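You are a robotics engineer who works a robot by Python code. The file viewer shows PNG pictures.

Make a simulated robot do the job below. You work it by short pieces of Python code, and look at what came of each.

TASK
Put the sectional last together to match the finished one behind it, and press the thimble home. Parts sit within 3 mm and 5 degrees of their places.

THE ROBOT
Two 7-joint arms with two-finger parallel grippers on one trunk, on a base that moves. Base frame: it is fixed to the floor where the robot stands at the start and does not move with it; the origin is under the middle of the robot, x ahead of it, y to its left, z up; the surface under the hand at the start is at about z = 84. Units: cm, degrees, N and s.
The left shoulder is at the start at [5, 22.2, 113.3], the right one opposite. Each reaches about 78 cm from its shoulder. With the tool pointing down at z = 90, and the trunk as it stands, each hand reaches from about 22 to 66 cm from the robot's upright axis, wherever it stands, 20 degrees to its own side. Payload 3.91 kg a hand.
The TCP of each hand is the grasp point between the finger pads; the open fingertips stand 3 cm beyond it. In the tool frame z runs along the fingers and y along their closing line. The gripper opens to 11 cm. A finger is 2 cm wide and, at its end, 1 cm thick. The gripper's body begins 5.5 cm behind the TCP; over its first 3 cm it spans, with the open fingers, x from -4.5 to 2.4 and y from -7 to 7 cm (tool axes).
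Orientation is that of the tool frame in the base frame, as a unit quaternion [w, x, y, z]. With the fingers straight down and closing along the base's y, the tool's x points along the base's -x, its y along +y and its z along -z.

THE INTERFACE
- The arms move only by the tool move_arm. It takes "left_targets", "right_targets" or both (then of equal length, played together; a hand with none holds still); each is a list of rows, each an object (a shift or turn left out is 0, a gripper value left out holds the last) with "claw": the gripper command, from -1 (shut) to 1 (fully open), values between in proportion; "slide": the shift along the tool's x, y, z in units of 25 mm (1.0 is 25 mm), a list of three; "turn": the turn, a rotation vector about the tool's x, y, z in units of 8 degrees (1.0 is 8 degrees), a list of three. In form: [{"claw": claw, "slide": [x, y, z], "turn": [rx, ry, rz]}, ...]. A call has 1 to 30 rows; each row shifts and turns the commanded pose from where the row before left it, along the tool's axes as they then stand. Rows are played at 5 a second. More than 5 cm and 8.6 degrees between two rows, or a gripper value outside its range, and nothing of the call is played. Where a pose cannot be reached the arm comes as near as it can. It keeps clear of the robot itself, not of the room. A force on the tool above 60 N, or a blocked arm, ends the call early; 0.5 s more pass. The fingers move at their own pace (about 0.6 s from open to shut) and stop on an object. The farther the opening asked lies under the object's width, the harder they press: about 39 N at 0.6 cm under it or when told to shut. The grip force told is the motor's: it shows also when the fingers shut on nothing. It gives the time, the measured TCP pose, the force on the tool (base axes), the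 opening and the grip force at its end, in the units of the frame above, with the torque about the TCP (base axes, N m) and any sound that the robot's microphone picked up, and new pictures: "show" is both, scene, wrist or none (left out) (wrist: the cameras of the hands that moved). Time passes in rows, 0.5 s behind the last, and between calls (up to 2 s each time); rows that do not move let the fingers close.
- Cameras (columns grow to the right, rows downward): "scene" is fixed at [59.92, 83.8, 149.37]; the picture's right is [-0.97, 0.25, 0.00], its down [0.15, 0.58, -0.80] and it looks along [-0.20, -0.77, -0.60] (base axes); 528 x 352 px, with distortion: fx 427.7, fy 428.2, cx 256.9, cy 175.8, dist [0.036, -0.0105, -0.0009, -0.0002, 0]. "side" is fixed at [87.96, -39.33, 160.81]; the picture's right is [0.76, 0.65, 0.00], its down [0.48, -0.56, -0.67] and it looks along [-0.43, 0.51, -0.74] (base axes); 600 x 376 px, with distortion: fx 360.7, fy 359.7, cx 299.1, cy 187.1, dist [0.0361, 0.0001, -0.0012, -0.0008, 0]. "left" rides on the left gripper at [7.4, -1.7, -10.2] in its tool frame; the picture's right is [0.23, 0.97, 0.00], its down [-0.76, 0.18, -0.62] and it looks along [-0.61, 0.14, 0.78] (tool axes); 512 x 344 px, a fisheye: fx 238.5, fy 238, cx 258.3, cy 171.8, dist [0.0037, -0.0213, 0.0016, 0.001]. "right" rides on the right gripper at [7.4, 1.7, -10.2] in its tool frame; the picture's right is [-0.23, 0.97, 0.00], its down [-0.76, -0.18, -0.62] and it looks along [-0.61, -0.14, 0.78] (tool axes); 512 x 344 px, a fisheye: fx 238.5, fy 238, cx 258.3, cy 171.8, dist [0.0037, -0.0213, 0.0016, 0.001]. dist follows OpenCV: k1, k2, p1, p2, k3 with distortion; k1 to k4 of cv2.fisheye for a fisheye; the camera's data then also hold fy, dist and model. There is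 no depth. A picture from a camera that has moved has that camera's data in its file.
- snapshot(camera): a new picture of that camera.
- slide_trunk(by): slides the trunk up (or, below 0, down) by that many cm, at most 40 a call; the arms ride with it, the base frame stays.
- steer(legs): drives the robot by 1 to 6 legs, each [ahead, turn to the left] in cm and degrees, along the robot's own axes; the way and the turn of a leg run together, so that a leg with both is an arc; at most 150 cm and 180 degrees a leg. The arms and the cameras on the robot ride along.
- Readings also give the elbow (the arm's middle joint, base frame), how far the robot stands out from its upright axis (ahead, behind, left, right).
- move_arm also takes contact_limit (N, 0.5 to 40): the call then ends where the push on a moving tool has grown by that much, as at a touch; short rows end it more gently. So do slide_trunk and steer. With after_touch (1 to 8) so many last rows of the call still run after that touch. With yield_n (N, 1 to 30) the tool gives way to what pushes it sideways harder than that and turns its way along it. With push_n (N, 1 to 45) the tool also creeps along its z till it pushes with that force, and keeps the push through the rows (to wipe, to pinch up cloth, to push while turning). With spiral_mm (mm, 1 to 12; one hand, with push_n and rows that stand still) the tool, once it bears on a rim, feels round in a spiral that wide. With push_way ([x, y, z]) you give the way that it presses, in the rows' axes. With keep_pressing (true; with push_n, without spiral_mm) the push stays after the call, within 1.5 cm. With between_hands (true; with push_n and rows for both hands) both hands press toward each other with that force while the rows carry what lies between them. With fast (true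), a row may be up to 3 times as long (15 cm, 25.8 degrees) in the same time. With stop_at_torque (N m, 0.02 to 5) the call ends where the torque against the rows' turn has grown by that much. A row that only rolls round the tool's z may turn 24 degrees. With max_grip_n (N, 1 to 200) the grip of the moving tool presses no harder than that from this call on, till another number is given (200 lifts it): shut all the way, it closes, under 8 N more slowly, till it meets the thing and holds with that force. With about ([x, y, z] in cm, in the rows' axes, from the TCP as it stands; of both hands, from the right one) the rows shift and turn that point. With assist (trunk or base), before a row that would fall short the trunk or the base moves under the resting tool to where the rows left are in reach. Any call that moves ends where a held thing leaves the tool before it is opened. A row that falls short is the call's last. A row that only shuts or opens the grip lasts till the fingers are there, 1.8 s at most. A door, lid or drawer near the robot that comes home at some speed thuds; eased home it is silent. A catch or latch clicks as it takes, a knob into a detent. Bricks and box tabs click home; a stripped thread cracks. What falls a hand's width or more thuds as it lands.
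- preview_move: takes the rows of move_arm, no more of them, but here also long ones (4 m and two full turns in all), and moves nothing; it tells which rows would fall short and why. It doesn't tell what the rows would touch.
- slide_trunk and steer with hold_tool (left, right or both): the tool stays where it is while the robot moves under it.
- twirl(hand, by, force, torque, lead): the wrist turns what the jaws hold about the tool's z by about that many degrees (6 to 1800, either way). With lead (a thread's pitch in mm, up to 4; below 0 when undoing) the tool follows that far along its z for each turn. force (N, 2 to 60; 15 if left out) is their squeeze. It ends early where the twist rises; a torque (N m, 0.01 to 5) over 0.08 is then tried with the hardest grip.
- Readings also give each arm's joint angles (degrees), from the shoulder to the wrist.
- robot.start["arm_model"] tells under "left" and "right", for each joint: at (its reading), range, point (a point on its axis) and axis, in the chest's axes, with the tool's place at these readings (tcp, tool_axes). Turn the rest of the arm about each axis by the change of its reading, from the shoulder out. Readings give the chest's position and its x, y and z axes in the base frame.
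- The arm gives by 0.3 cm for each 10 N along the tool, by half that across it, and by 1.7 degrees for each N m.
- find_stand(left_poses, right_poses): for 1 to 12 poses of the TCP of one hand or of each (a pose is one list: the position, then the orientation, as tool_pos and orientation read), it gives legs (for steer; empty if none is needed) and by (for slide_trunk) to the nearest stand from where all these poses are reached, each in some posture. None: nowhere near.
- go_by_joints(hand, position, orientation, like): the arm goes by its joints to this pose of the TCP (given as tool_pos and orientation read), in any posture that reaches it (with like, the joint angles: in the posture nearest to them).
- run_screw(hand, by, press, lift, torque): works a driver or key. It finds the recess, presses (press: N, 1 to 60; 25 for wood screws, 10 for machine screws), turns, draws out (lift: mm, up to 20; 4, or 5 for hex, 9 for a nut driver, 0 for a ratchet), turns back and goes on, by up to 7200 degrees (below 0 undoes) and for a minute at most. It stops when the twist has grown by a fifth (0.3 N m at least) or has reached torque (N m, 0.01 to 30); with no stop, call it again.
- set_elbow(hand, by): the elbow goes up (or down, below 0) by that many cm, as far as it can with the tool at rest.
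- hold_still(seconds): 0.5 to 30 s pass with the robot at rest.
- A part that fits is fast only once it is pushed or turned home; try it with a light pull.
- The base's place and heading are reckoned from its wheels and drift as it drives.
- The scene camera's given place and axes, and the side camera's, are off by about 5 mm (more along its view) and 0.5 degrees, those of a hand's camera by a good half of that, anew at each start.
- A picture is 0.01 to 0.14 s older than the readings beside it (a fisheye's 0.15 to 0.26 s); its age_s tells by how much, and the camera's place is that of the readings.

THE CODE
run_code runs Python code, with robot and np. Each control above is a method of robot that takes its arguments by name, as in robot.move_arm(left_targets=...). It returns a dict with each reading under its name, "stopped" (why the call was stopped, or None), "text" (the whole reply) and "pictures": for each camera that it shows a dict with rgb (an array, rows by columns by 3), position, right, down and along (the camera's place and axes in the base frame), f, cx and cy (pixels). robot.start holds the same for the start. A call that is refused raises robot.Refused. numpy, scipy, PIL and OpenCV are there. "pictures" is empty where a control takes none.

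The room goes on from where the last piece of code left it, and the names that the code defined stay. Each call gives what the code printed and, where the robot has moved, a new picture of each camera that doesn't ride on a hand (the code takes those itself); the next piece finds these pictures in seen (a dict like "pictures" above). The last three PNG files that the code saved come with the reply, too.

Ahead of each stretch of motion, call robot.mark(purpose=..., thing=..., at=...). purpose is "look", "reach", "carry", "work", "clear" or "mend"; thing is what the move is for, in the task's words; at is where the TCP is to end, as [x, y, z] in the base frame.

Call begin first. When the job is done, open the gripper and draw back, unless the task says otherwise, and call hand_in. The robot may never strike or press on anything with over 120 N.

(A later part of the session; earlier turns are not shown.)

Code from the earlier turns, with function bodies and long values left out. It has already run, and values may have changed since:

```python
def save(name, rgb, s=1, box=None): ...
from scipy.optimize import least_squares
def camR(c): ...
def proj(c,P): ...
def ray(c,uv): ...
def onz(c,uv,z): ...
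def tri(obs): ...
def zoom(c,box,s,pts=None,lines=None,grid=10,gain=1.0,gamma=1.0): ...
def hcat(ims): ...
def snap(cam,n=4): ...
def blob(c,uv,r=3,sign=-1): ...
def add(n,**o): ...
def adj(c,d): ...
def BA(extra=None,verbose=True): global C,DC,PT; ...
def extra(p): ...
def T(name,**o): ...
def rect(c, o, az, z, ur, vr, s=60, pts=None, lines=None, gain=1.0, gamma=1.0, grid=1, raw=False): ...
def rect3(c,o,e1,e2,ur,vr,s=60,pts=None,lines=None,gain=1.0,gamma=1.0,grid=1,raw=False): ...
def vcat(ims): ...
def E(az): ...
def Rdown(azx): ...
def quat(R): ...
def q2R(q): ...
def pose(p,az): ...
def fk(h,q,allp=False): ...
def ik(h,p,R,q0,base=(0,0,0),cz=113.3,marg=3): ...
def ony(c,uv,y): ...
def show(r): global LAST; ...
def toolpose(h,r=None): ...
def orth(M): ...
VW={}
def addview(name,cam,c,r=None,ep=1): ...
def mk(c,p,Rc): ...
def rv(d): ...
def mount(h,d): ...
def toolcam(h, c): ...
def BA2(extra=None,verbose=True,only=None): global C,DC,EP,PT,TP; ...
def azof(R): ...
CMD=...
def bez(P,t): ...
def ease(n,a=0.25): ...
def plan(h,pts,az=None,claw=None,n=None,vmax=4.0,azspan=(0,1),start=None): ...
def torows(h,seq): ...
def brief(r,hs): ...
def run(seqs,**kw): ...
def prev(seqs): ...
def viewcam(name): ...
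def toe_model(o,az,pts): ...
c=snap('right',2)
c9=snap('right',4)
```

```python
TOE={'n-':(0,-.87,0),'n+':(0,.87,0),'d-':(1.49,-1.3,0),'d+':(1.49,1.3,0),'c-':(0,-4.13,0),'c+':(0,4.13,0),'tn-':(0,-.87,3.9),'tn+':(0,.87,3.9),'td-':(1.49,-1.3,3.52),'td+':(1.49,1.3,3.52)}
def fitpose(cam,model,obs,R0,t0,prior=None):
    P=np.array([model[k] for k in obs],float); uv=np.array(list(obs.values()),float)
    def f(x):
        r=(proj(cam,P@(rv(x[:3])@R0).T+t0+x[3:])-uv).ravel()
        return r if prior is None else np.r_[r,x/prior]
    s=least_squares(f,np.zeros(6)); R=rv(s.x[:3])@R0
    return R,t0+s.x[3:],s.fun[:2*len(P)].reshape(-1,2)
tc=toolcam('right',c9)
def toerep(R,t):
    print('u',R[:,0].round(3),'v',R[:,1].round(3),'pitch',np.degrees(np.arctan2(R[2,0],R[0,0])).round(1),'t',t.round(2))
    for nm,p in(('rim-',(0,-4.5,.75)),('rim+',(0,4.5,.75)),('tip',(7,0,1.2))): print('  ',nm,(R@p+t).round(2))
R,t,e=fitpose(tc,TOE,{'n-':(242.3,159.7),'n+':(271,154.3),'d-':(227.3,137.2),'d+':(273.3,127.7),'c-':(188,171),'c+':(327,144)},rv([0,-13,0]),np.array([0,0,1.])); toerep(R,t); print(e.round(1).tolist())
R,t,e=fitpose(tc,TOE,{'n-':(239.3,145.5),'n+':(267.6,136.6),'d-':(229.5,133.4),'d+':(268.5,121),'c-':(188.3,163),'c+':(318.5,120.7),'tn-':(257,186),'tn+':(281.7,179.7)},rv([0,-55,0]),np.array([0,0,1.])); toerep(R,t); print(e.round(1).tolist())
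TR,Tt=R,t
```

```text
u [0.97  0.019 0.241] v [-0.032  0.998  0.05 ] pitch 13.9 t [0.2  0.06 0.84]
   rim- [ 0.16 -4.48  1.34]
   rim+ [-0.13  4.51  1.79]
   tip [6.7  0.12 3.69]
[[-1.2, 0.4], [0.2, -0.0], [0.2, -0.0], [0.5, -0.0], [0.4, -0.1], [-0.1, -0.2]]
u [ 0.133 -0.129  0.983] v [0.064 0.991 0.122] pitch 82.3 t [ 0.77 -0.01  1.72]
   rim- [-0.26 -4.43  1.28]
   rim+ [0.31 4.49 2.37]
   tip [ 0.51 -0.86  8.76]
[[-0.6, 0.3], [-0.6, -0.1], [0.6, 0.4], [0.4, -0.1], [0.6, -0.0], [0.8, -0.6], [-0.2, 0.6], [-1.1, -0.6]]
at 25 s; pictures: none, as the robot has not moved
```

```python
prof=np.array([(4.6,0),(6.45,.5),(7.0,1.2),(6.8,1.8)])
def hsup(psi): a=np.radians(psi); return (prof[:,0]*np.sin(a)-(prof[:,1]-.75)*np.cos(a)).max()
B0=CMD['right']['p'].copy(); RT=Rdown(120)
def st(dx,dy,dz,claw=-1.0): return dict(p=B0+RT@np.array([dx,dy,dz]),az=120,claw=claw)
seq=[st(-.3,0,.1),st(-1,0,.35),st(-1.7,0,.6),st(-2,0,.8),st(-2,-.1,1.05),st(-2,-.25,1.33)]
x=-2; ps=np.linspace(98,52,12)
for i in range(1,len(ps)):
    x+=hsup((ps[i]+ps[i-1])/2)*np.radians(ps[i-1]-ps[i]); f=min(1,i/6)
    seq.append(st(x,-.25-.55*f,1.33+hsup(98)-hsup(ps[i])+.35*f))
seq+=[seq[-1]]*2
print([ (RT.T@(s['p']-B0)).round(2).tolist() for s in seq])
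robot.mark(purpose='mend',thing='round toe of the last',at=[float(v) for v in seq[-1]['p']])
r=run({'right':seq},max_grip_n=6)
c=snap('right',3); save('a.png',c['rgb'],3)
```

```text
[[-0.3, 0.0, 0.1], [-1.0, -0.0, 0.35], [-1.7, -0.0, 0.6], [-2.0, -0.0, 0.8], [-2.0, -0.1, 1.05], [-2.0, -0.25, 1.33], [-1.49, -0.34, 1.37], [-0.98, -0.43, 1.44], [-0.47, -0.53, 1.56], [0.04, -0.62, 1.71], [0.53, -0.71, 1.89], [1.02, -0.8, 2.12], [1.49, -0.8, 2.31], [1.94, -0.8, 2.55], [2.38, -0.8, 2.81], [2.8, -0.8, 3.11], [3.19, -0.8, 3.44], [3.19, -0.8, 3.44], [3.19, -0.8, 3.44]]
time: 29.5
right_tool_pos: [65.99, -12.58, 90.32]
right_orientation: [0.0, 0.501, 0.865, -0.002]
right_ft_force: [1.2, 0.0, -0.4]
right_mean force: [-0.08, -0.1, -0.41]
right_torque: [-0.02, 0.01, -0.02]
right_gripper_width: 8.99
right_finger_force: 6.9
right_joint angles: [87.1, 50.5, -94.6, 102.6, -93.4, 84.0, -57.4]
right_elbow: [51.1, -37.08, 112.41]
right joints allow a turn about the tool's z of: [230.0, -110.0]
trunk travel left (down, up): [-37.9, 10.3]
chest position: [18.07, 1.7, 113.74]
stopped: None
right cmd [ 66.21 -12.63  90.36] 120 read-cmd [-0.22  0.05 -0.04] rot [-0.2   0.11 -0.16]
at 30 s; pictures: scene, side, a.png
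```

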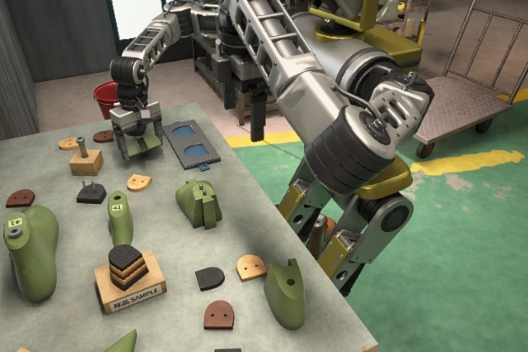

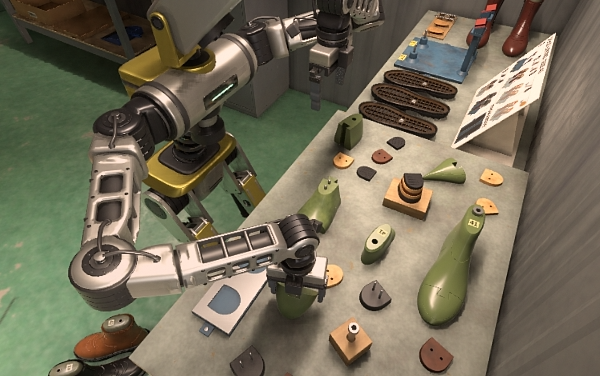

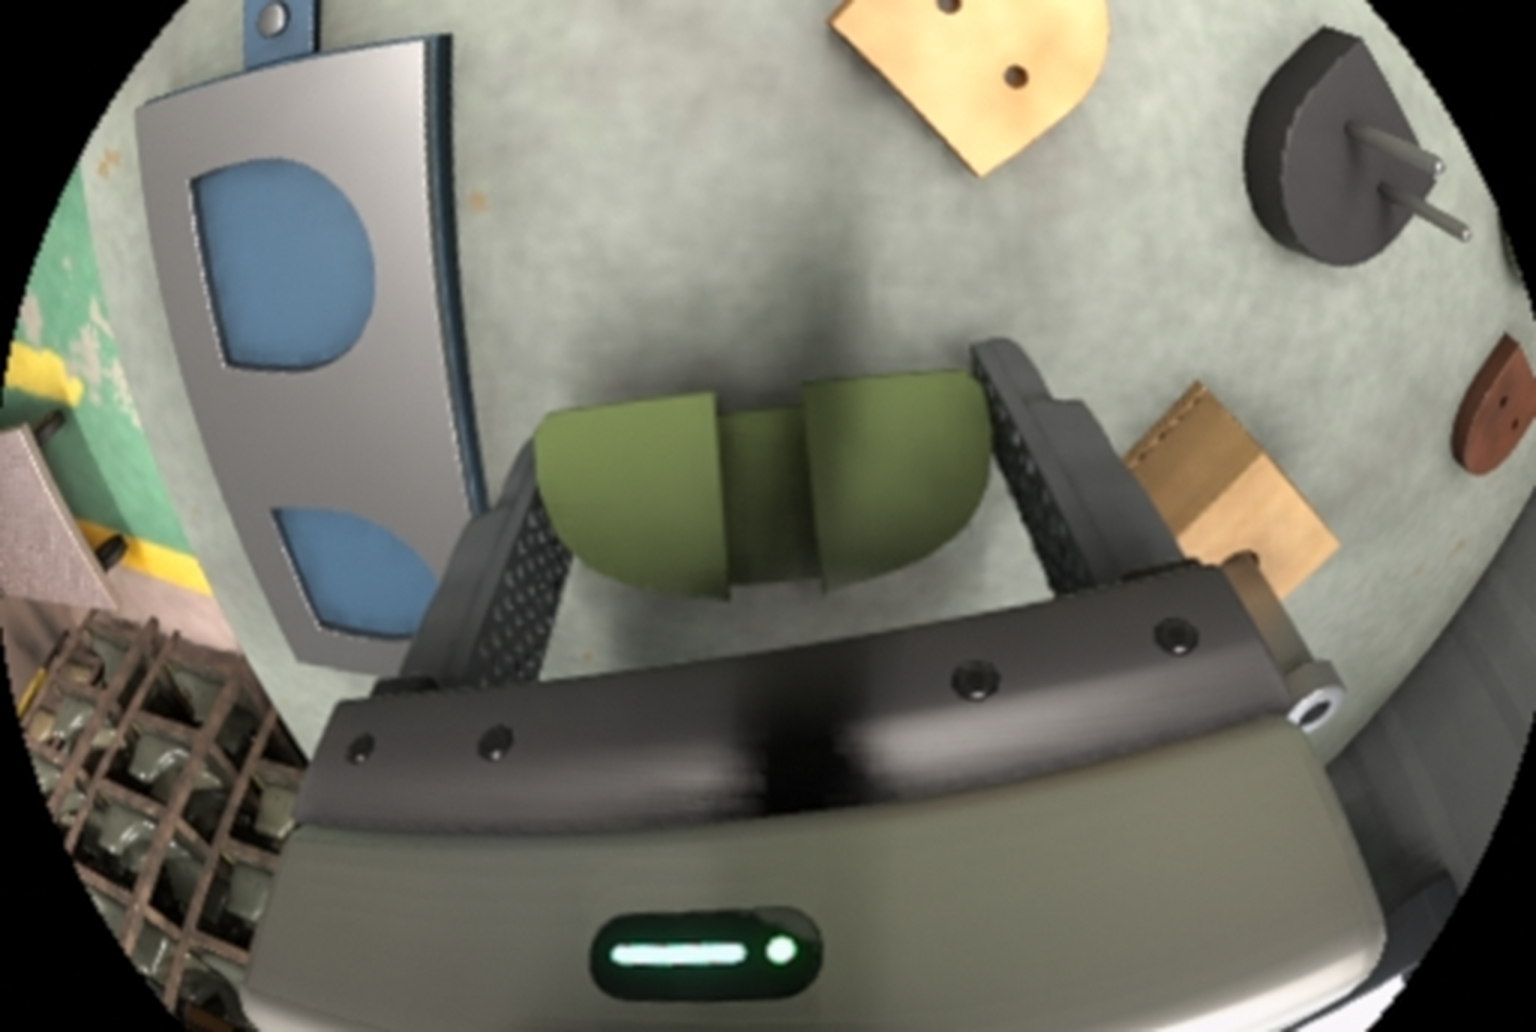

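```python
addview('R10','right',c)
R,t,e=fitpose(tc,TOE,{'n-':(238.3,130.5),'n+':(267.3,127),'c-':(182,137.3),'c+':(323,123.3),'tn-':(242.7,200.3),'tn+':(274.7,197.3)},rv([0,-125,0]),np.array([0,0,1.])); toerep(R,t); print(e.round(1).tolist())
cc=viewcam('R10'); print(onz(cc,np.array([[327,58.7],[276,6.5],[368,10]]),84.9).round(1))
zoom(c,(168,105,345,210),8,pts=proj(tc,np.array(list(TOE.values()))@R.T+t),gamma=.8).save('a.png')
```

```text
u [-0.695 -0.139  0.705] v [-0.149  0.988  0.048] pitch 134.6 t [1.57 0.17 1.67]
   rim- [ 1.72 -4.33  0.92]
   rim+ [0.37 4.56 1.35]
   tip [-4.14 -0.89  5.76]
[[-1.3, 0.1], [0.4, 0.7], [0.0, -0.1], [0.5, 0.1], [0.2, -0.4], [0.2, -0.4]]
[[69.  -6.5 84.9]
 [64.8 -4.3 84.9]
 [70.4 -2.  84.9]]
at 30 s; pictures: a.png
```

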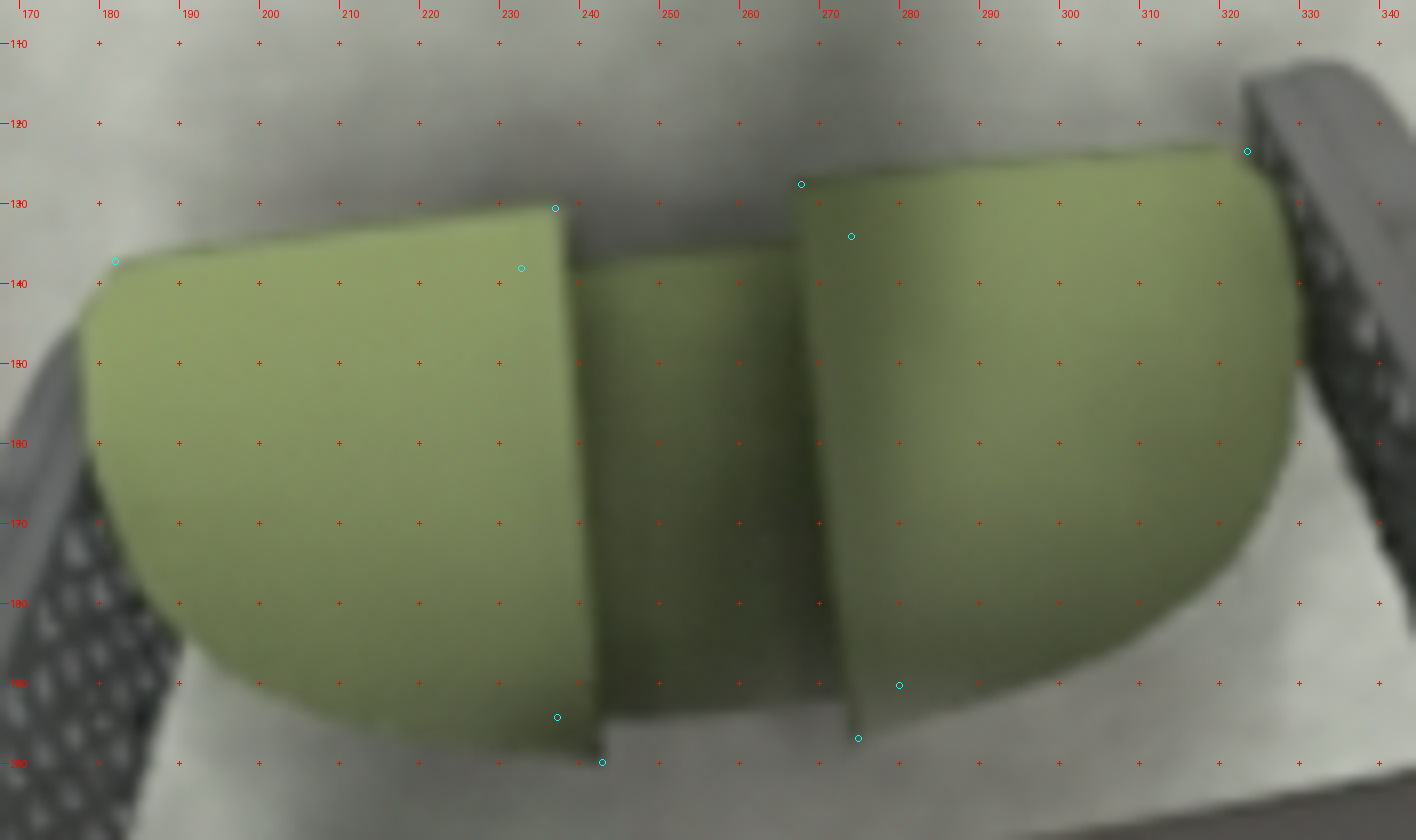

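```python
p=CMD['right']['p']
seq=plan('right',[np.r_[(p+0.8*E(120))[:2],87.38]],n=7)
seq+=[dict(seq[-1]),dict(seq[-1],claw=0.95),dict(seq[-1],claw=0.95)]
robot.mark(purpose='mend',thing='round toe of the last',at=[float(v) for v in seq[-1]['p']])
r=run({'right':seq})
c=snap('right',3); addview('R11','right',c); save('a.png',c['rgb'],3)
```

```text
time: 31.8
right_tool_pos: [65.82, -11.87, 87.13]
right_orientation: [0.001, 0.501, 0.865, -0.004]
right_ft_force: [1.6, -0.1, -0.9]
right_mean force: [-0.01, 0.2, 0.22]
right_torque: [-0.01, -0.02, 0.03]
right_gripper_width: 10.78
right_finger_force: 0.0
right_joint angles: [85.6, 48.7, -98.0, 101.7, -95.4, 79.9, -56.0]
right_elbow: [51.42, -36.55, 111.71]
right joints allow a turn about the tool's z of: [230.0, -110.0]
trunk travel left (down, up): [-37.9, 10.3]
chest position: [18.28, 1.68, 113.5]
stopped: None
right cmd [ 65.81 -11.94  87.38] 120.0 read-cmd [ 0.01  0.07 -0.25] rot [-0.45  0.13 -0.16]
at 32 s; pictures: scene, side, a.png
```

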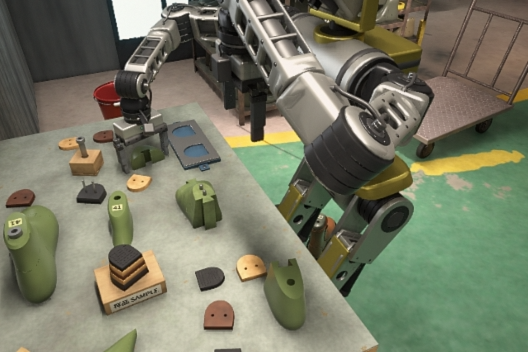

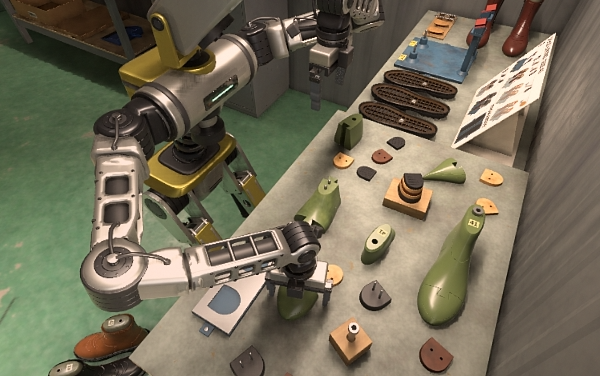

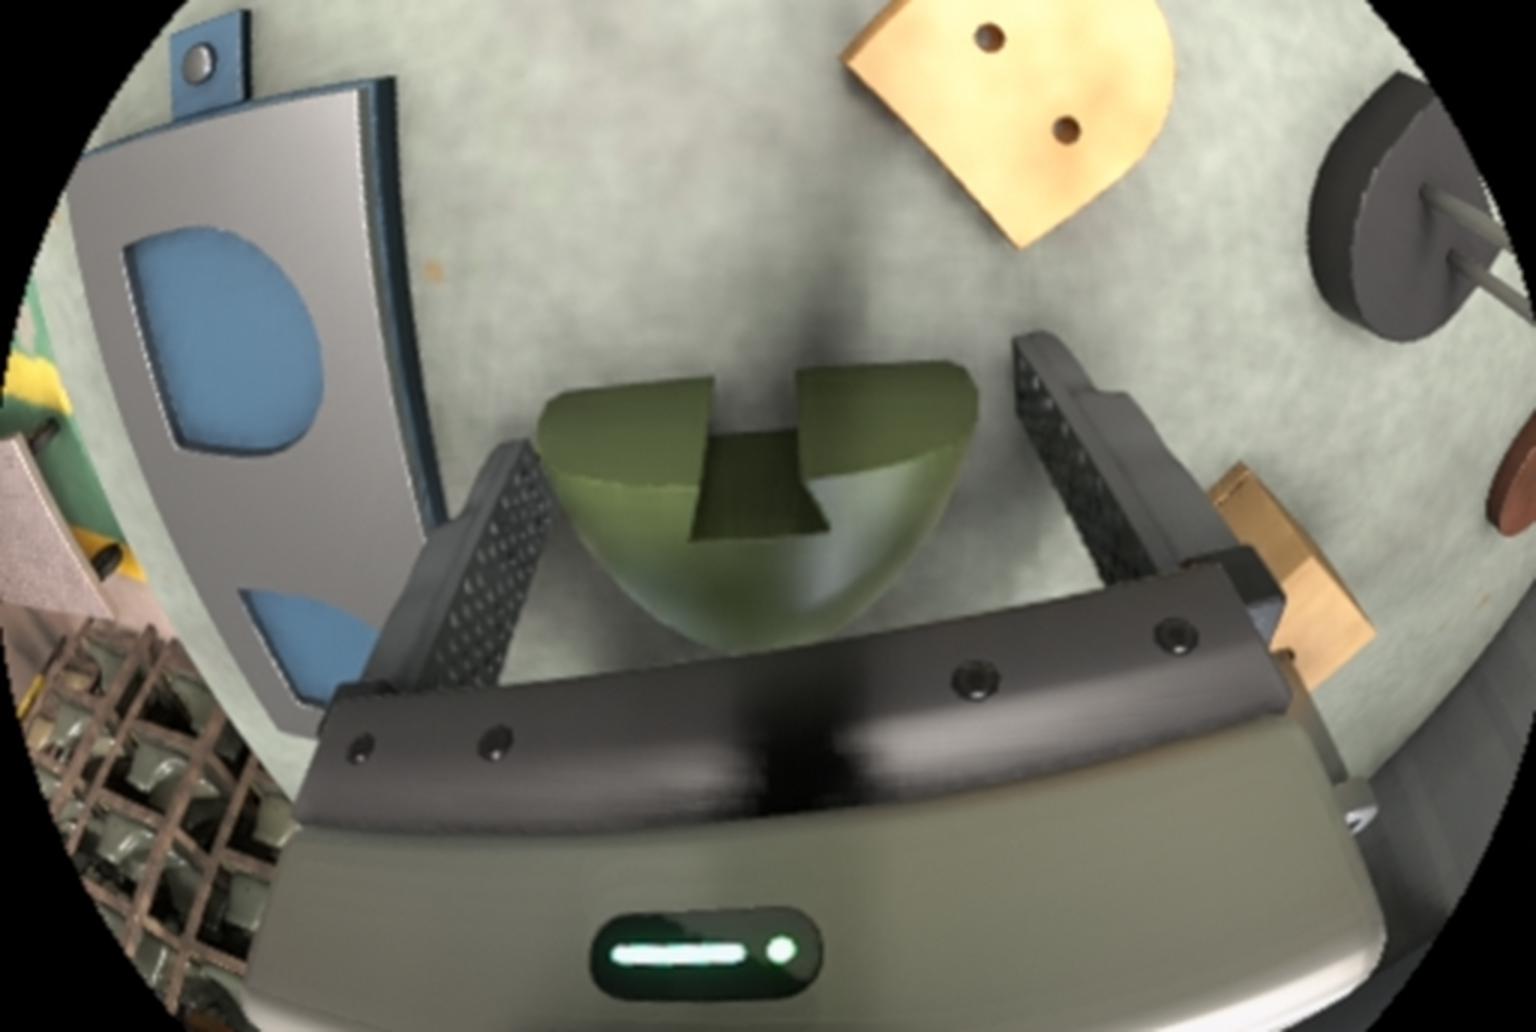

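```python
from scipy.ndimage import map_coordinates, gaussian_filter1d
def edges(img,cam,segs,R,t,model,rad=2.5,step=1.5,trim=2.5,thr=2.0):
    out=[]
    for sg in segs:
        A=R@np.array(model[sg[0]],float)+t;B=R@np.array(model[sg[1]],float)+t
        a,b=proj(cam,[A,B]); L=np.linalg.norm(b-a)
        if L<2*trim+1: continue
        for f in np.arange(trim,L-trim+1e-6,step)/L:
            p,q=proj(cam,[A+(B-A)*f,A+(B-A)*(f+1e-3)]); d=(q-p)/np.linalg.norm(q-p); n=np.array([-d[1],d[0]])
            if not(4<p[0]<img.shape[1]-5 and 4<p[1]<img.shape[0]-5): continue
            s=np.arange(-rad-1.5,rad+1.51,0.1)
            pr=np.mean([[map_coordinates(img[...,k],(p[:,None]+n[:,None]*s+d[:,None]*o)[::-1],order=3,prefilter=False) for k in range(3)] for o in(-.7,0,.7)],0)
            gm=np.linalg.norm(np.gradient(pr,0.1,axis=1),axis=0); m=np.abs(s)<=rad
            i=np.argmax(gm*m)
            if gm[i]<thr or abs(s[i])>rad-0.15: continue
            w=np.clip(gm-0.6*gm[i],0,None)*(np.abs(s-s[i])<1.4)
            out.append((sg,f,p+n*(w*s).sum()/w.sum(),n))
    return out
def efit(c,cam,model,segs,R,t,prior=(1e3,)*6,rads=(3,2,1.5),free=None,verbose=True,**kw):
    img=np.asarray(c['rgb'],float); model=dict(model); R0,t0=R,t; x=np.zeros(6+(len(free[1]) if free else 0))
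    pr=np.r_[prior,free[2]] if free else np.array(prior)
    def cur(x): return rv(x[:3])@R0,t0+x[3:6],(free[0](np.array(free[1])+x[6:]) if free else model)
    for rad in rads:
        R,t,model=cur(x); ed=edges(img,cam,segs,R,t,model,rad,**kw)
        uv=np.array([e[2] for e in ed]);n=np.array([e[3] for e in ed])
        def f(x):
            R,t,m=cur(x); P=np.array([np.array(m[e[0][0]])*(1-e[1])+np.array(m[e[0][1]])*e[1] for e in ed])
            return np.r_[((proj(cam,P@R.T+t)-uv)*n).sum(1)/0.5,x/pr]
        s=least_squares(f,x,loss='soft_l1'); x=s.x
    R,t,model=cur(x); r=s.fun[:len(ed)]*0.5
    if verbose:
        print('edges',{'%s/%s'%sg:(sum(e[0]==sg for e in ed),round(float(np.mean([v for v,e in zip(r,ed) if e[0]==sg] or [0])),2)) for sg in segs},'rms',r.std().round(2))
        if free: print('free',(np.array(free[1])+x[6:]).round(3))
    return R,t,model,ed
def seglines(cam,model,segs,R,t):
    return [proj(cam,np.linspace(R@np.array(model[a],float)+t,R@np.array(model[b],float)+t,12)) for a,b in segs]
def toemodel(p): 
    n,d,dp,h1,h2=p
    return {'n-':(0,-n,0),'n+':(0,n,0),'d-':(dp,-d,0),'d+':(dp,d,0),'c-':(0,-3.9,0),'c+':(0,3.9,0),'tn-':(0,-n,h1),'tn+':(0,n,h1),'td-':(dp,-d,h2),'td+':(dp,d,h2),'e-':(dp,-.7,0),'e+':(dp,.7,0)}
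TOEP=[.87,1.3,1.49,3.9,3.52]
TSEG=[('c-','n-'),('n+','c+'),('n-','tn-'),('n+','tn+'),('tn-','td-'),('tn+','td+'),('td-','td+'),('e-','e+')]
R,t,e=fitpose(tc,TOE,{'n-':(237.5,125.3),'n+':(264.7,122.5),'tn-':(232.3,162.5),'tn+':(268,159),'td-':(229.5,180.5),'td+':(276.5,177)},rv([0,180,0]),np.array([1,0,3.2])); toerep(R,t)
R,t,m,ed=efit(c,tc,TOE,TSEG,R,t,free=(toemodel,TOEP,[.03,.03,.03,.05,.05])); toerep(R,t)
zoom(c,(168,105,345,210),8,lines=seglines(tc,m,TSEG,R,t),gamma=.7).save('a.png')
```

```text
u [-0.99  -0.139  0.013] v [-0.139  0.99   0.004] pitch 179.2 t [ 1.2  -0.04  3.14]
   rim- [ 1.81 -4.49  2.37]
   rim+ [0.56 4.42 2.41]
   tip [-5.75 -1.01  2.03]
edges {'c-/n-': (28, -0.02), 'n+/c+': (30, -0.0), 'n-/tn-': (22, -0.03), 'n+/tn+': (21, -0.08), 'tn-/td-': (10, 0.14), 'tn+/td+': (11, 0.18), 'td-/td+': (30, -0.03), 'e-/e+': (11, 0.06)} rms 0.25
free [0.827 1.32  1.486 3.863 3.571]
u [-0.99  -0.141  0.012] v [-0.141  0.99  -0.003] pitch 179.3 t [ 1.21 -0.02  3.17]
   rim- [ 1.84 -4.48  2.43]
   rim+ [0.57 4.43 2.41]
   tip [-5.73 -1.01  2.05]
at 32 s; pictures: a.png
```

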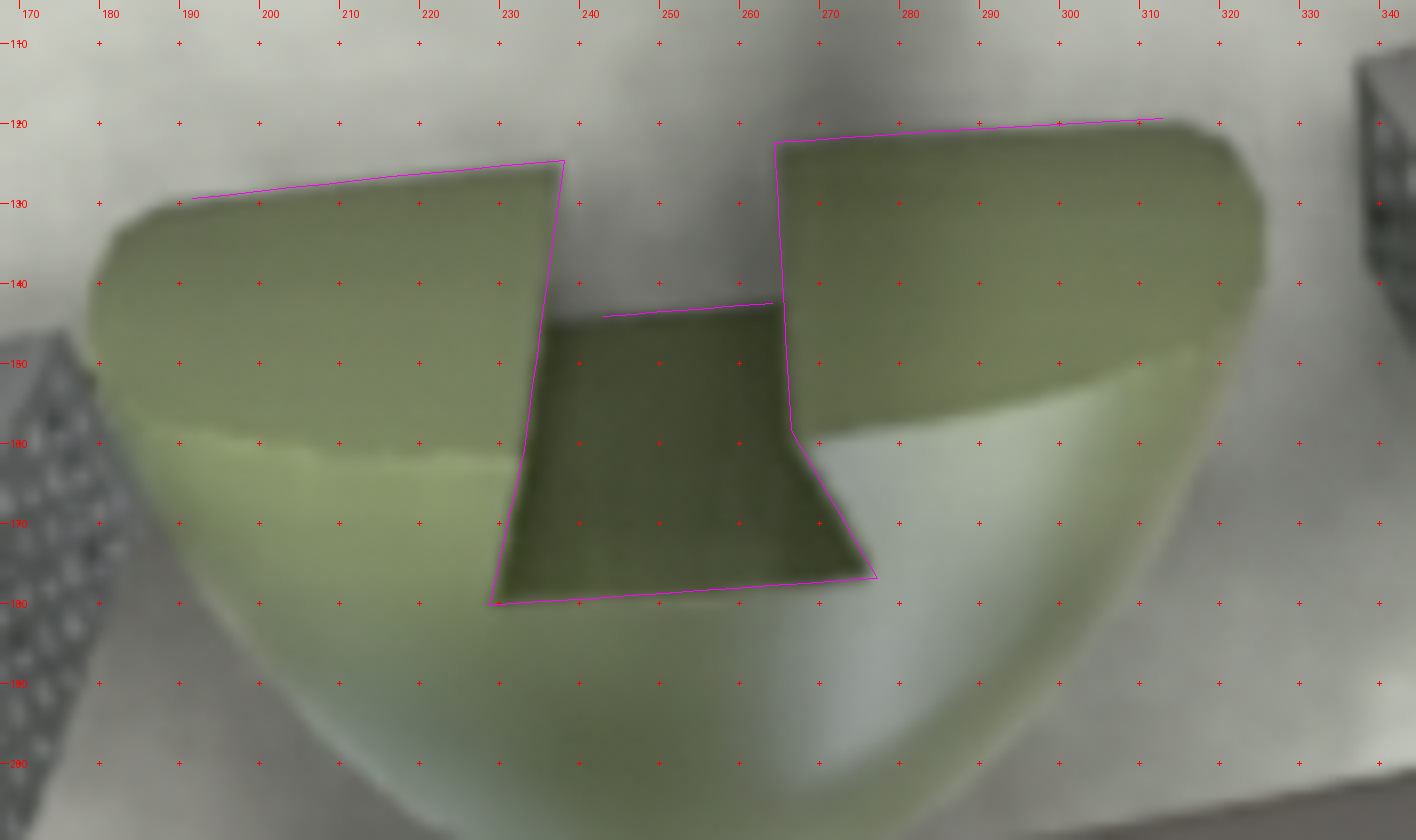

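```python
TOEP2=[0.84,1.32,1.49,3.87,3.57]
g=CMD['right']['p']+Rdown(120)@np.array([t[0]+0.12*R[0,0],t[1]+0.12*R[1,0],0])
seq=plan('right',[g],az=120-8.1,n=3); seq+=[dict(seq[-1]),dict(seq[-1],claw=0.7),dict(seq[-1],claw=-1.0)]
robot.mark(purpose='mend',thing='round toe of the last',at=[float(v) for v in g])
r=run({'right':seq},max_grip_n=200)
c=snap('right',4); addview('R12','right',c)
R,t,m,ed=efit(c,tc,toemodel(TOEP2),TSEG,rv([0,180,0]),np.array([0.12,0,3.17]),rads=(5,3,2,1.5)); toerep(R,t)
zoom(c,(160,100,350,215),7,lines=seglines(tc,m,TSEG,R,t),gamma=.7).save('a.png')
```

```text
time: 34.0
right_tool_pos: [65.11, -11.04, 87.15]
right_orientation: [0.001, 0.56, 0.828, -0.004]
right_ft_force: [0.0, 0.2, -0.1]
right_mean force: [0.2, -0.12, 0.16]
right_torque: [-0.01, 0.0, -0.04]
right_gripper_width: 8.94
right_finger_force: 39.0
right_joint angles: [85.2, 48.0, -97.6, 102.8, -95.7, 80.3, -46.0]
right_elbow: [51.87, -35.93, 111.49]
right joints allow a turn about the tool's z of: [220.0, -120.0]
trunk travel left (down, up): [-37.9, 10.3]
chest position: [18.28, 1.68, 113.5]
stopped: None
right cmd [ 65.23 -11.01  87.38] 111.9 read-cmd [-0.12 -0.03 -0.23] rot [-0.44  0.16 -0.04]
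edges {'c-/n-': (26, 0.07), 'n+/c+': (28, 0.04), 'n-/tn-': (21, 0.16), 'n+/tn+': (23, -0.2), 'tn-/td-': (8, 0.04), 'tn+/td+': (10, 0.13), 'td-/td+': (27, -0.05), 'e-/e+': (11, -0.22)} rms 0.27
u [-1.    -0.001  0.031] v [-0.001  1.     0.   ] pitch 178.2 t [0.16 0.04 3.34]
   rim- [ 0.14 -4.46  2.59]
   rim+ [0.13 4.54 2.59]
   tip [-6.87  0.04  2.36]
at 34 s; pictures: scene, side, a.png
```

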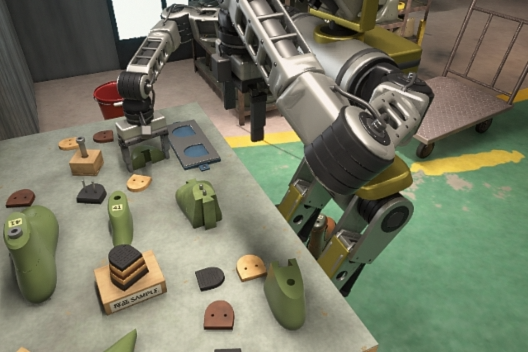

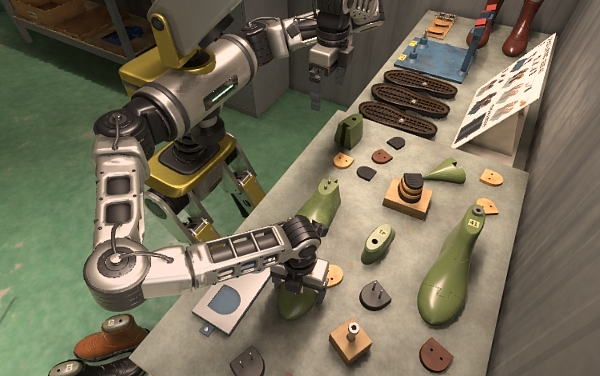

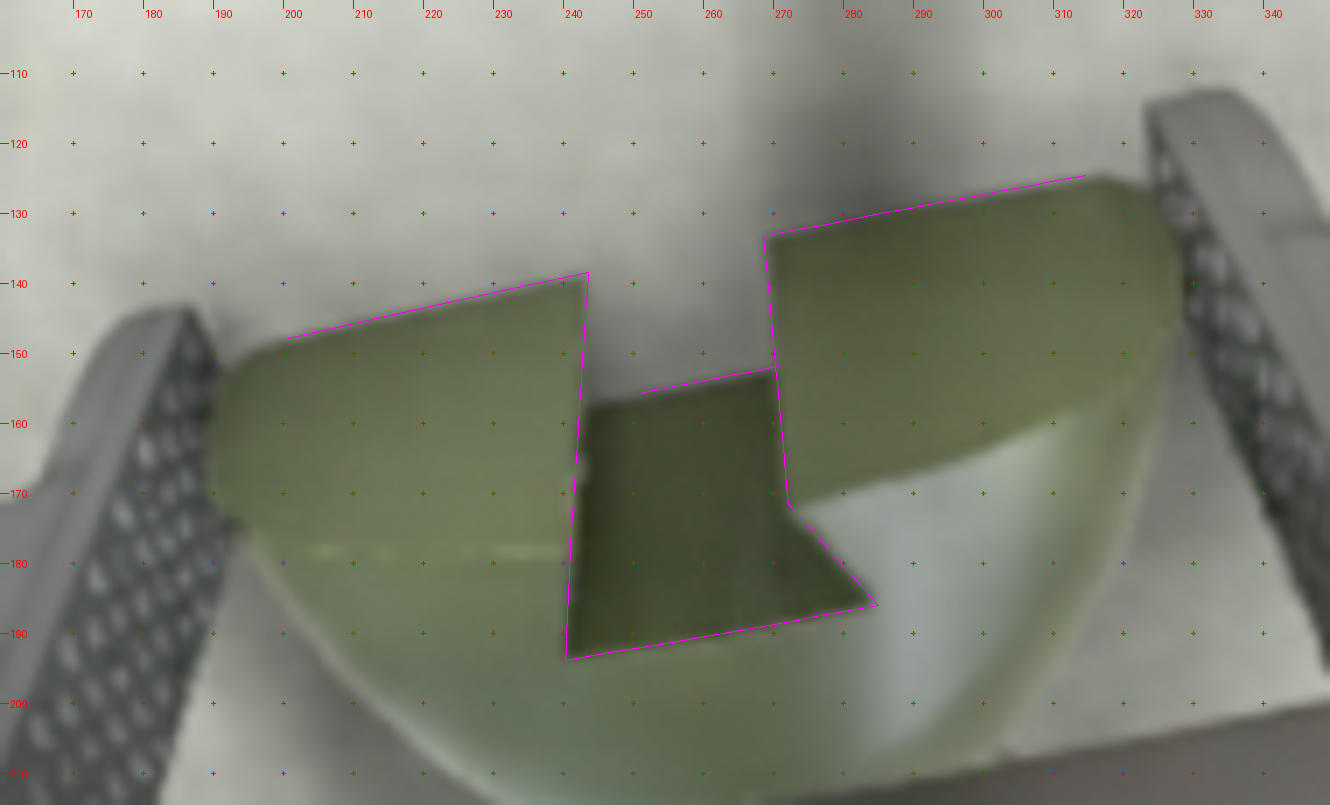

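```python
TOE_R0,TOE_t0=R,t
fn=np.array([55.41,4.20]); MAZ=100.8
hv=np.r_[fn,92.05]+(0.16+1.4)*E(MAZ+180)
p=CMD['right']['p']
seq=plan('right',[p+[0,0,5.5],(58.5,-5,92.6),hv],az=MAZ,azspan=(0.1,0.9),vmax=2.5); seq+=[dict(seq[-1])]; print(len(seq))
robot.mark(purpose='carry',thing='round toe of the last',at=[55.45,4.05,89])
r=run({'right':seq})
c=snap('right',6); addview('R13','right',c); save('a.png',c['rgb'],3)
```

```text
11
time: 36.4
right_tool_pos: [55.63, 2.79, 91.9]
right_orientation: [0.002, 0.637, 0.771, -0.003]
right_ft_force: [-0.3, 0.1, -0.7]
right_torque: [0.07, 0.01, -0.04]
right_gripper_width: 8.94
right_finger_force: 38.7
right_joint angles: [89.4, 26.8, -94.2, 111.7, -92.2, 86.4, -5.8]
right_elbow: [56.17, -25.71, 113.27]
right joints allow a turn about the tool's z of: [180.0, -160.0]
trunk travel left (down, up): [-37.9, 10.3]
chest position: [18.33, 1.77, 113.42]
stopped: None
right cmd [55.7   2.67 92.05] 100.8 read-cmd [-0.07  0.12 -0.15] rot [-0.41  0.04  0.07]
at 36 s; pictures: scene, side, a.png
```

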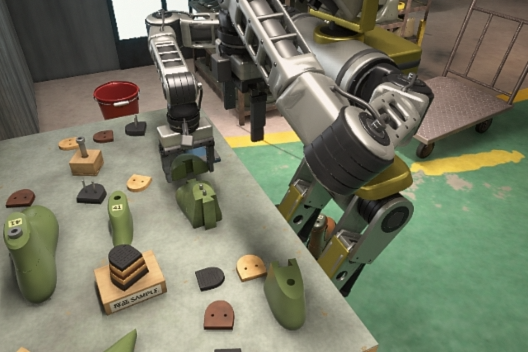

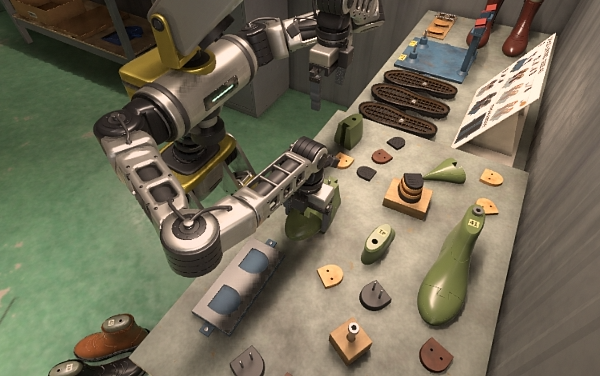

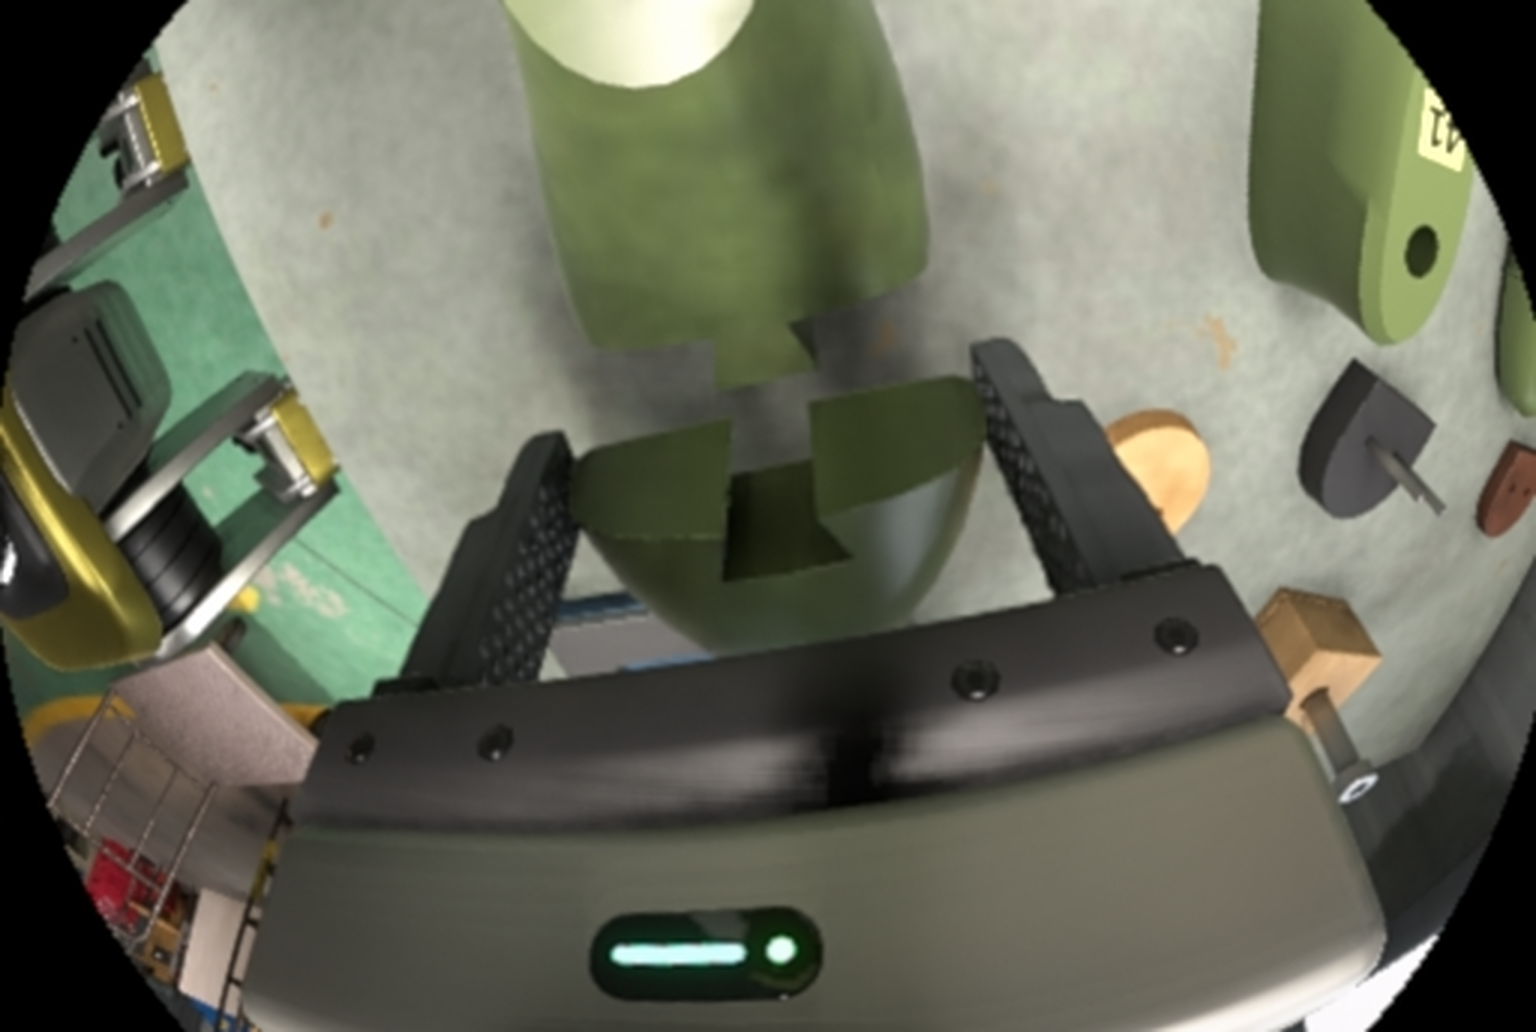

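```python
c13=c; TM=toemodel(TOEP2)
pr=(0.5,0.5,5,1,1,0.03)
R12,t12,_,_=efit(VW['R12']['c'],tc,TM,TSEG,rv([0,180,0]),np.array([0.16,0,3.2]),prior=(.3,.1,5,1,1,.01)); toerep(R12,t12)
Rt,tt,m,ed=efit(c13,tc,TM,TSEG,R12,t12,prior=(.5,1,5,1,1,.015)); toerep(Rt,tt)
tcx=mk(c13,tc['position'],camR(tc))
im1=rect3(tcx,tt,Rt[:,1],Rt[:,2],(-5,5),(-.5,4.5),100,gamma=.6,grid=.5)
d=VW['R13']; print(d['p'],TP['R4'][0],VW['R12']['p'])
def midfront(p):
    n,d,dp,h1,h2=p
    return {'tn-':(0,-n,h1),'tn+':(0,n,h1),'td-':(dp,-d,h2),'td+':(dp,d,h2),'n-':(0,-n,0),'n+':(0,n,0),'d-':(dp,-d,0),'d+':(dp,d,0),'c-':(0,-3.9,0),'c+':(0,3.9,0)}
def Rz(az): return rv([0,0,az])
Rm=d['R'].T@Rz(MAZ+180); tm=d['R'].T@(np.array([55.41,4.2,84.05])-d['p']); print(tm)
MS=[('tn-','td-'),('tn+','td+'),('td-','td+')]
MF=midfront([.82,1.27,1.44,3.92,3.53])
im2=zoom(c13,(180,75,335,200),9,lines=seglines(tc,m,TSEG,Rt,tt)+seglines(tc,MF,MS,Rm,tm),gamma=.6)
im1.save('a.png'); im2.save('b.png')
```

```text
edges {'c-/n-': (27, 0.04), 'n+/c+': (29, -0.0), 'n-/tn-': (20, 0.37), 'n+/tn+': (22, -0.33), 'tn-/td-': (9, 0.49), 'tn+/td+': (11, -0.22), 'td-/td+': (28, 0.01), 'e-/e+': (11, 0.16)} rms 0.33
u [-1.    -0.001  0.012] v [-0.001  1.     0.   ] pitch 179.3 t [0.24 0.07 3.21]
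   rim- [ 0.23 -4.43  2.46]
   rim+ [0.23 4.57 2.46]
   tip [-6.78  0.06  2.09]
edges {'c-/n-': (26, 0.02), 'n+/c+': (28, -0.0), 'n-/tn-': (23, 0.23), 'n+/tn+': (22, -0.11), 'tn-/td-': (8, 0.2), 'tn+/td+': (10, -0.29), 'td-/td+': (27, 0.17), 'e-/e+': (11, -0.13)} rms 0.33
u [-1.    -0.004  0.024] v [-0.004  1.    -0.001] pitch 178.6 t [0.11 0.04 3.37]
   rim- [ 0.11 -4.46  2.62]
   rim+ [0.08 4.54 2.61]
   tip [-6.91  0.01  2.34]
[55.60094492  2.78889443 92.02877833] [56.82387864 -0.86714972 92.47059429] [ 65.16480981 -11.09111874  87.26912835]
[1.47246417 0.09402766 7.96941595]
at 36 s; pictures: a.png, b.png
```

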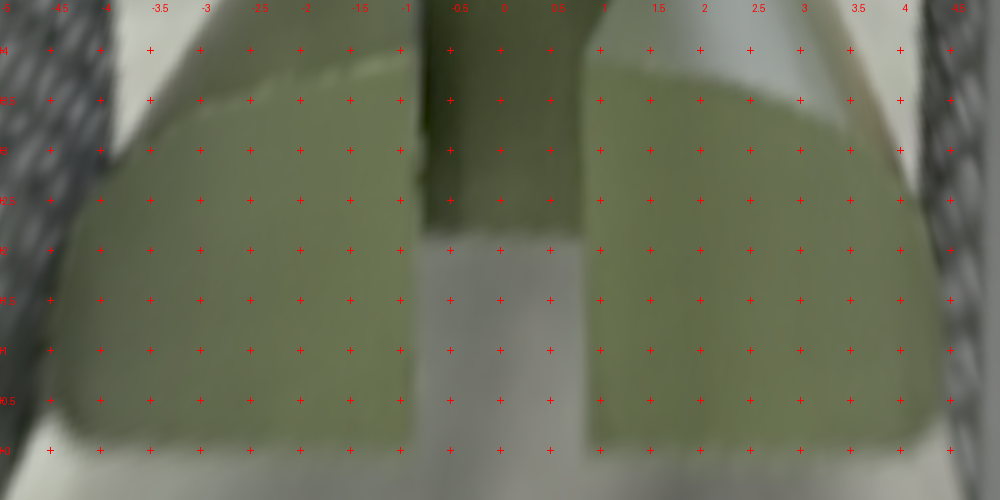

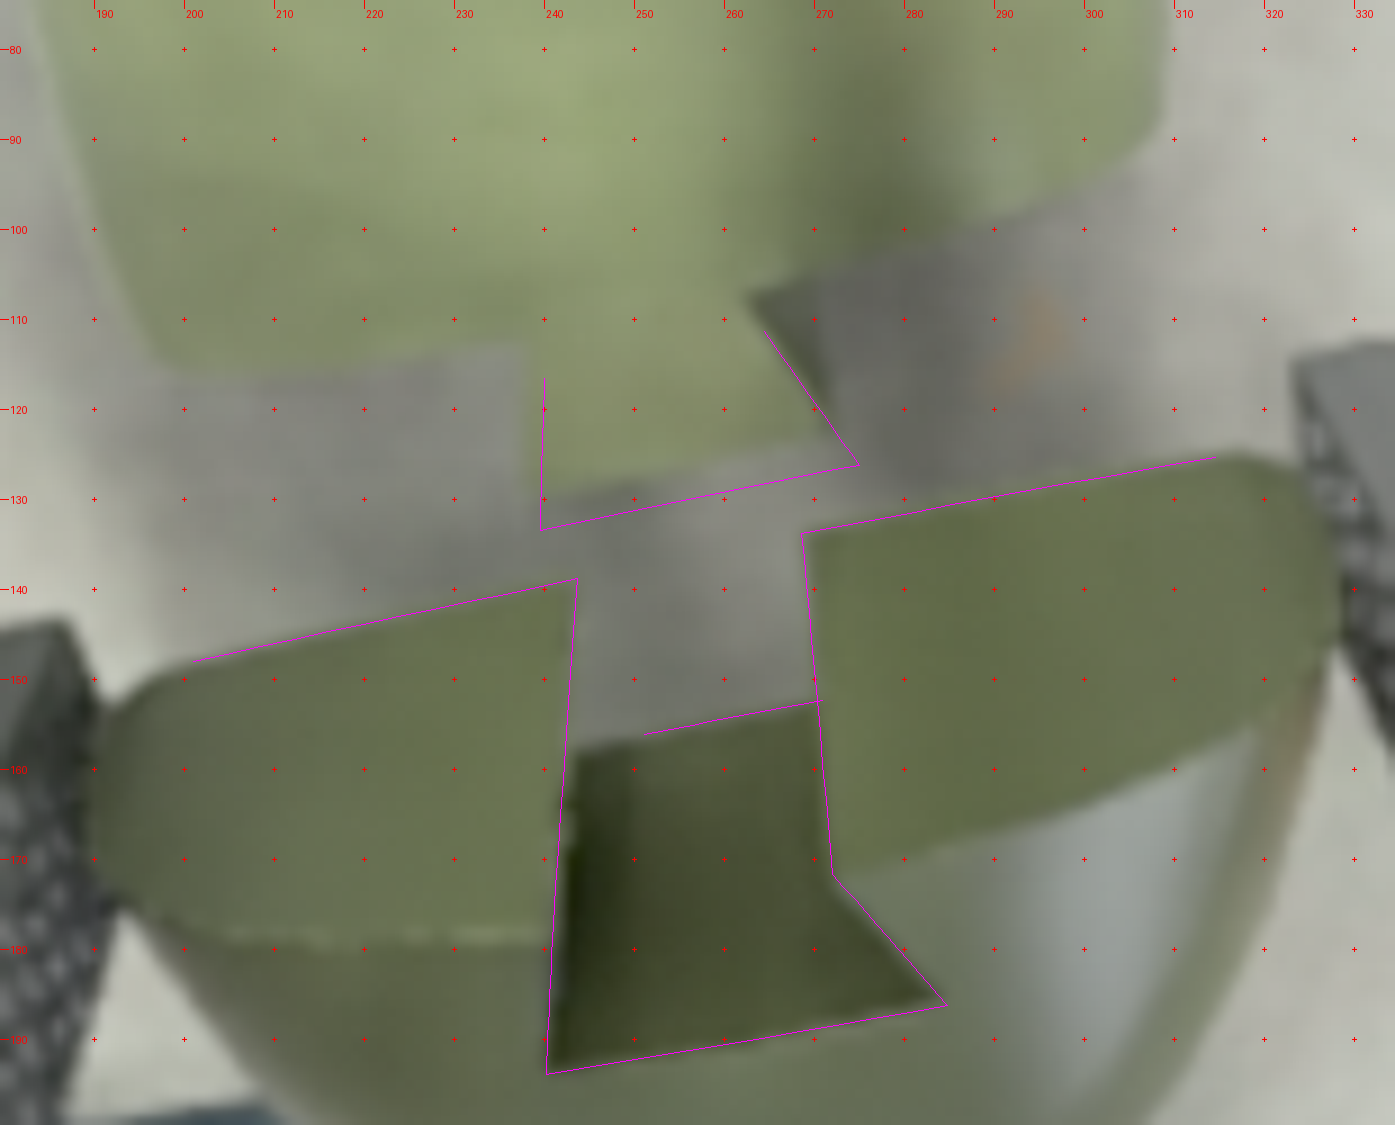

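```python
PROF={'p1-':(0,-1.5,3.8),'p2-':(0,-2.3,3.67),'p3-':(0,-3,3.46),'p1+':(0,1.5,3.8),'p2+':(0,2.3,3.65),'p3+':(0,3,3.41)}
def mf(p): m=midfront(p); m.update(PROF); return m
MS2=MS+[('tn-','p1-'),('p1-','p2-'),('p2-','p3-'),('tn+','p1+'),('p1+','p2+'),('p2+','p3+')]
for tz in(3.2,3.35):
    Rt,tt,m,ed=efit(c13,tc,TM,TSEG,R12,np.array([.2,.05,tz]),prior=(.5,1,5,1,1,.001),verbose=False)
    R2,t2,m2,ed=efit(c13,tc,MF,MS2,Rm,np.array([1.72,0,tz+4.64]),prior=(.01,.01,5,1,1,.001),free=(mf,[.82,1.27,1.44,3.92,3.53],[.1,.1,.1,.001,.001]),trim=1.5,step=1)
    print('toe',tt.round(3),np.degrees(np.arctan2(-Rt[1,0],-Rt[0,0])).round(2),'mid',t2.round(3),np.degrees(np.arctan2(-R2[1,0],-R2[0,0])).round(2),'diff',(t2-tt).round(3))
print(Rm.round(3))
zoom(c13,(190,85,315,165),12,lines=seglines(tc,m,TSEG,Rt,tt)+seglines(tc,m2,MS2,R2,t2),gamma=.8).save('a.png')
```

```text
edges {'tn-/td-': (16, 0.01), 'tn+/td+': (17, -0.06), 'td-/td+': (33, 0.0), 'tn-/p1-': (8, 0.05), 'p1-/p2-': (9, 0.11), 'p2-/p3-': (7, -0.34), 'tn+/p1+': (9, -0.35), 'p1+/p2+': (10, 0.13), 'p2+/p3+': (8, 0.15)} rms 0.23
free [0.779 1.227 1.492 3.92  3.53 ]
toe [0.216 0.065 3.2  ] 0.12 mid [1.882 0.02  7.84 ] 0.18 diff [ 1.666 -0.046  4.64 ]
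edges {'tn-/td-': (16, 0.01), 'tn+/td+': (17, -0.05), 'td-/td+': (33, -0.0), 'tn-/p1-': (8, 0.03), 'p1-/p2-': (9, 0.1), 'p2-/p3-': (7, -0.3), 'tn+/p1+': (9, -0.34), 'p1+/p2+': (10, 0.14), 'p2+/p3+': (8, 0.13)} rms 0.22
free [0.788 1.239 1.504 3.92  3.53 ]
toe [0.125 0.04  3.35 ] 0.21 mid [1.819 0.    7.99 ] 0.18 diff [ 1.694 -0.039  4.64 ]
[[-1.    -0.004 -0.006]
 [-0.004  1.    -0.002]
 [ 0.006 -0.001 -1.   ]]
at 36 s; pictures: a.png
```

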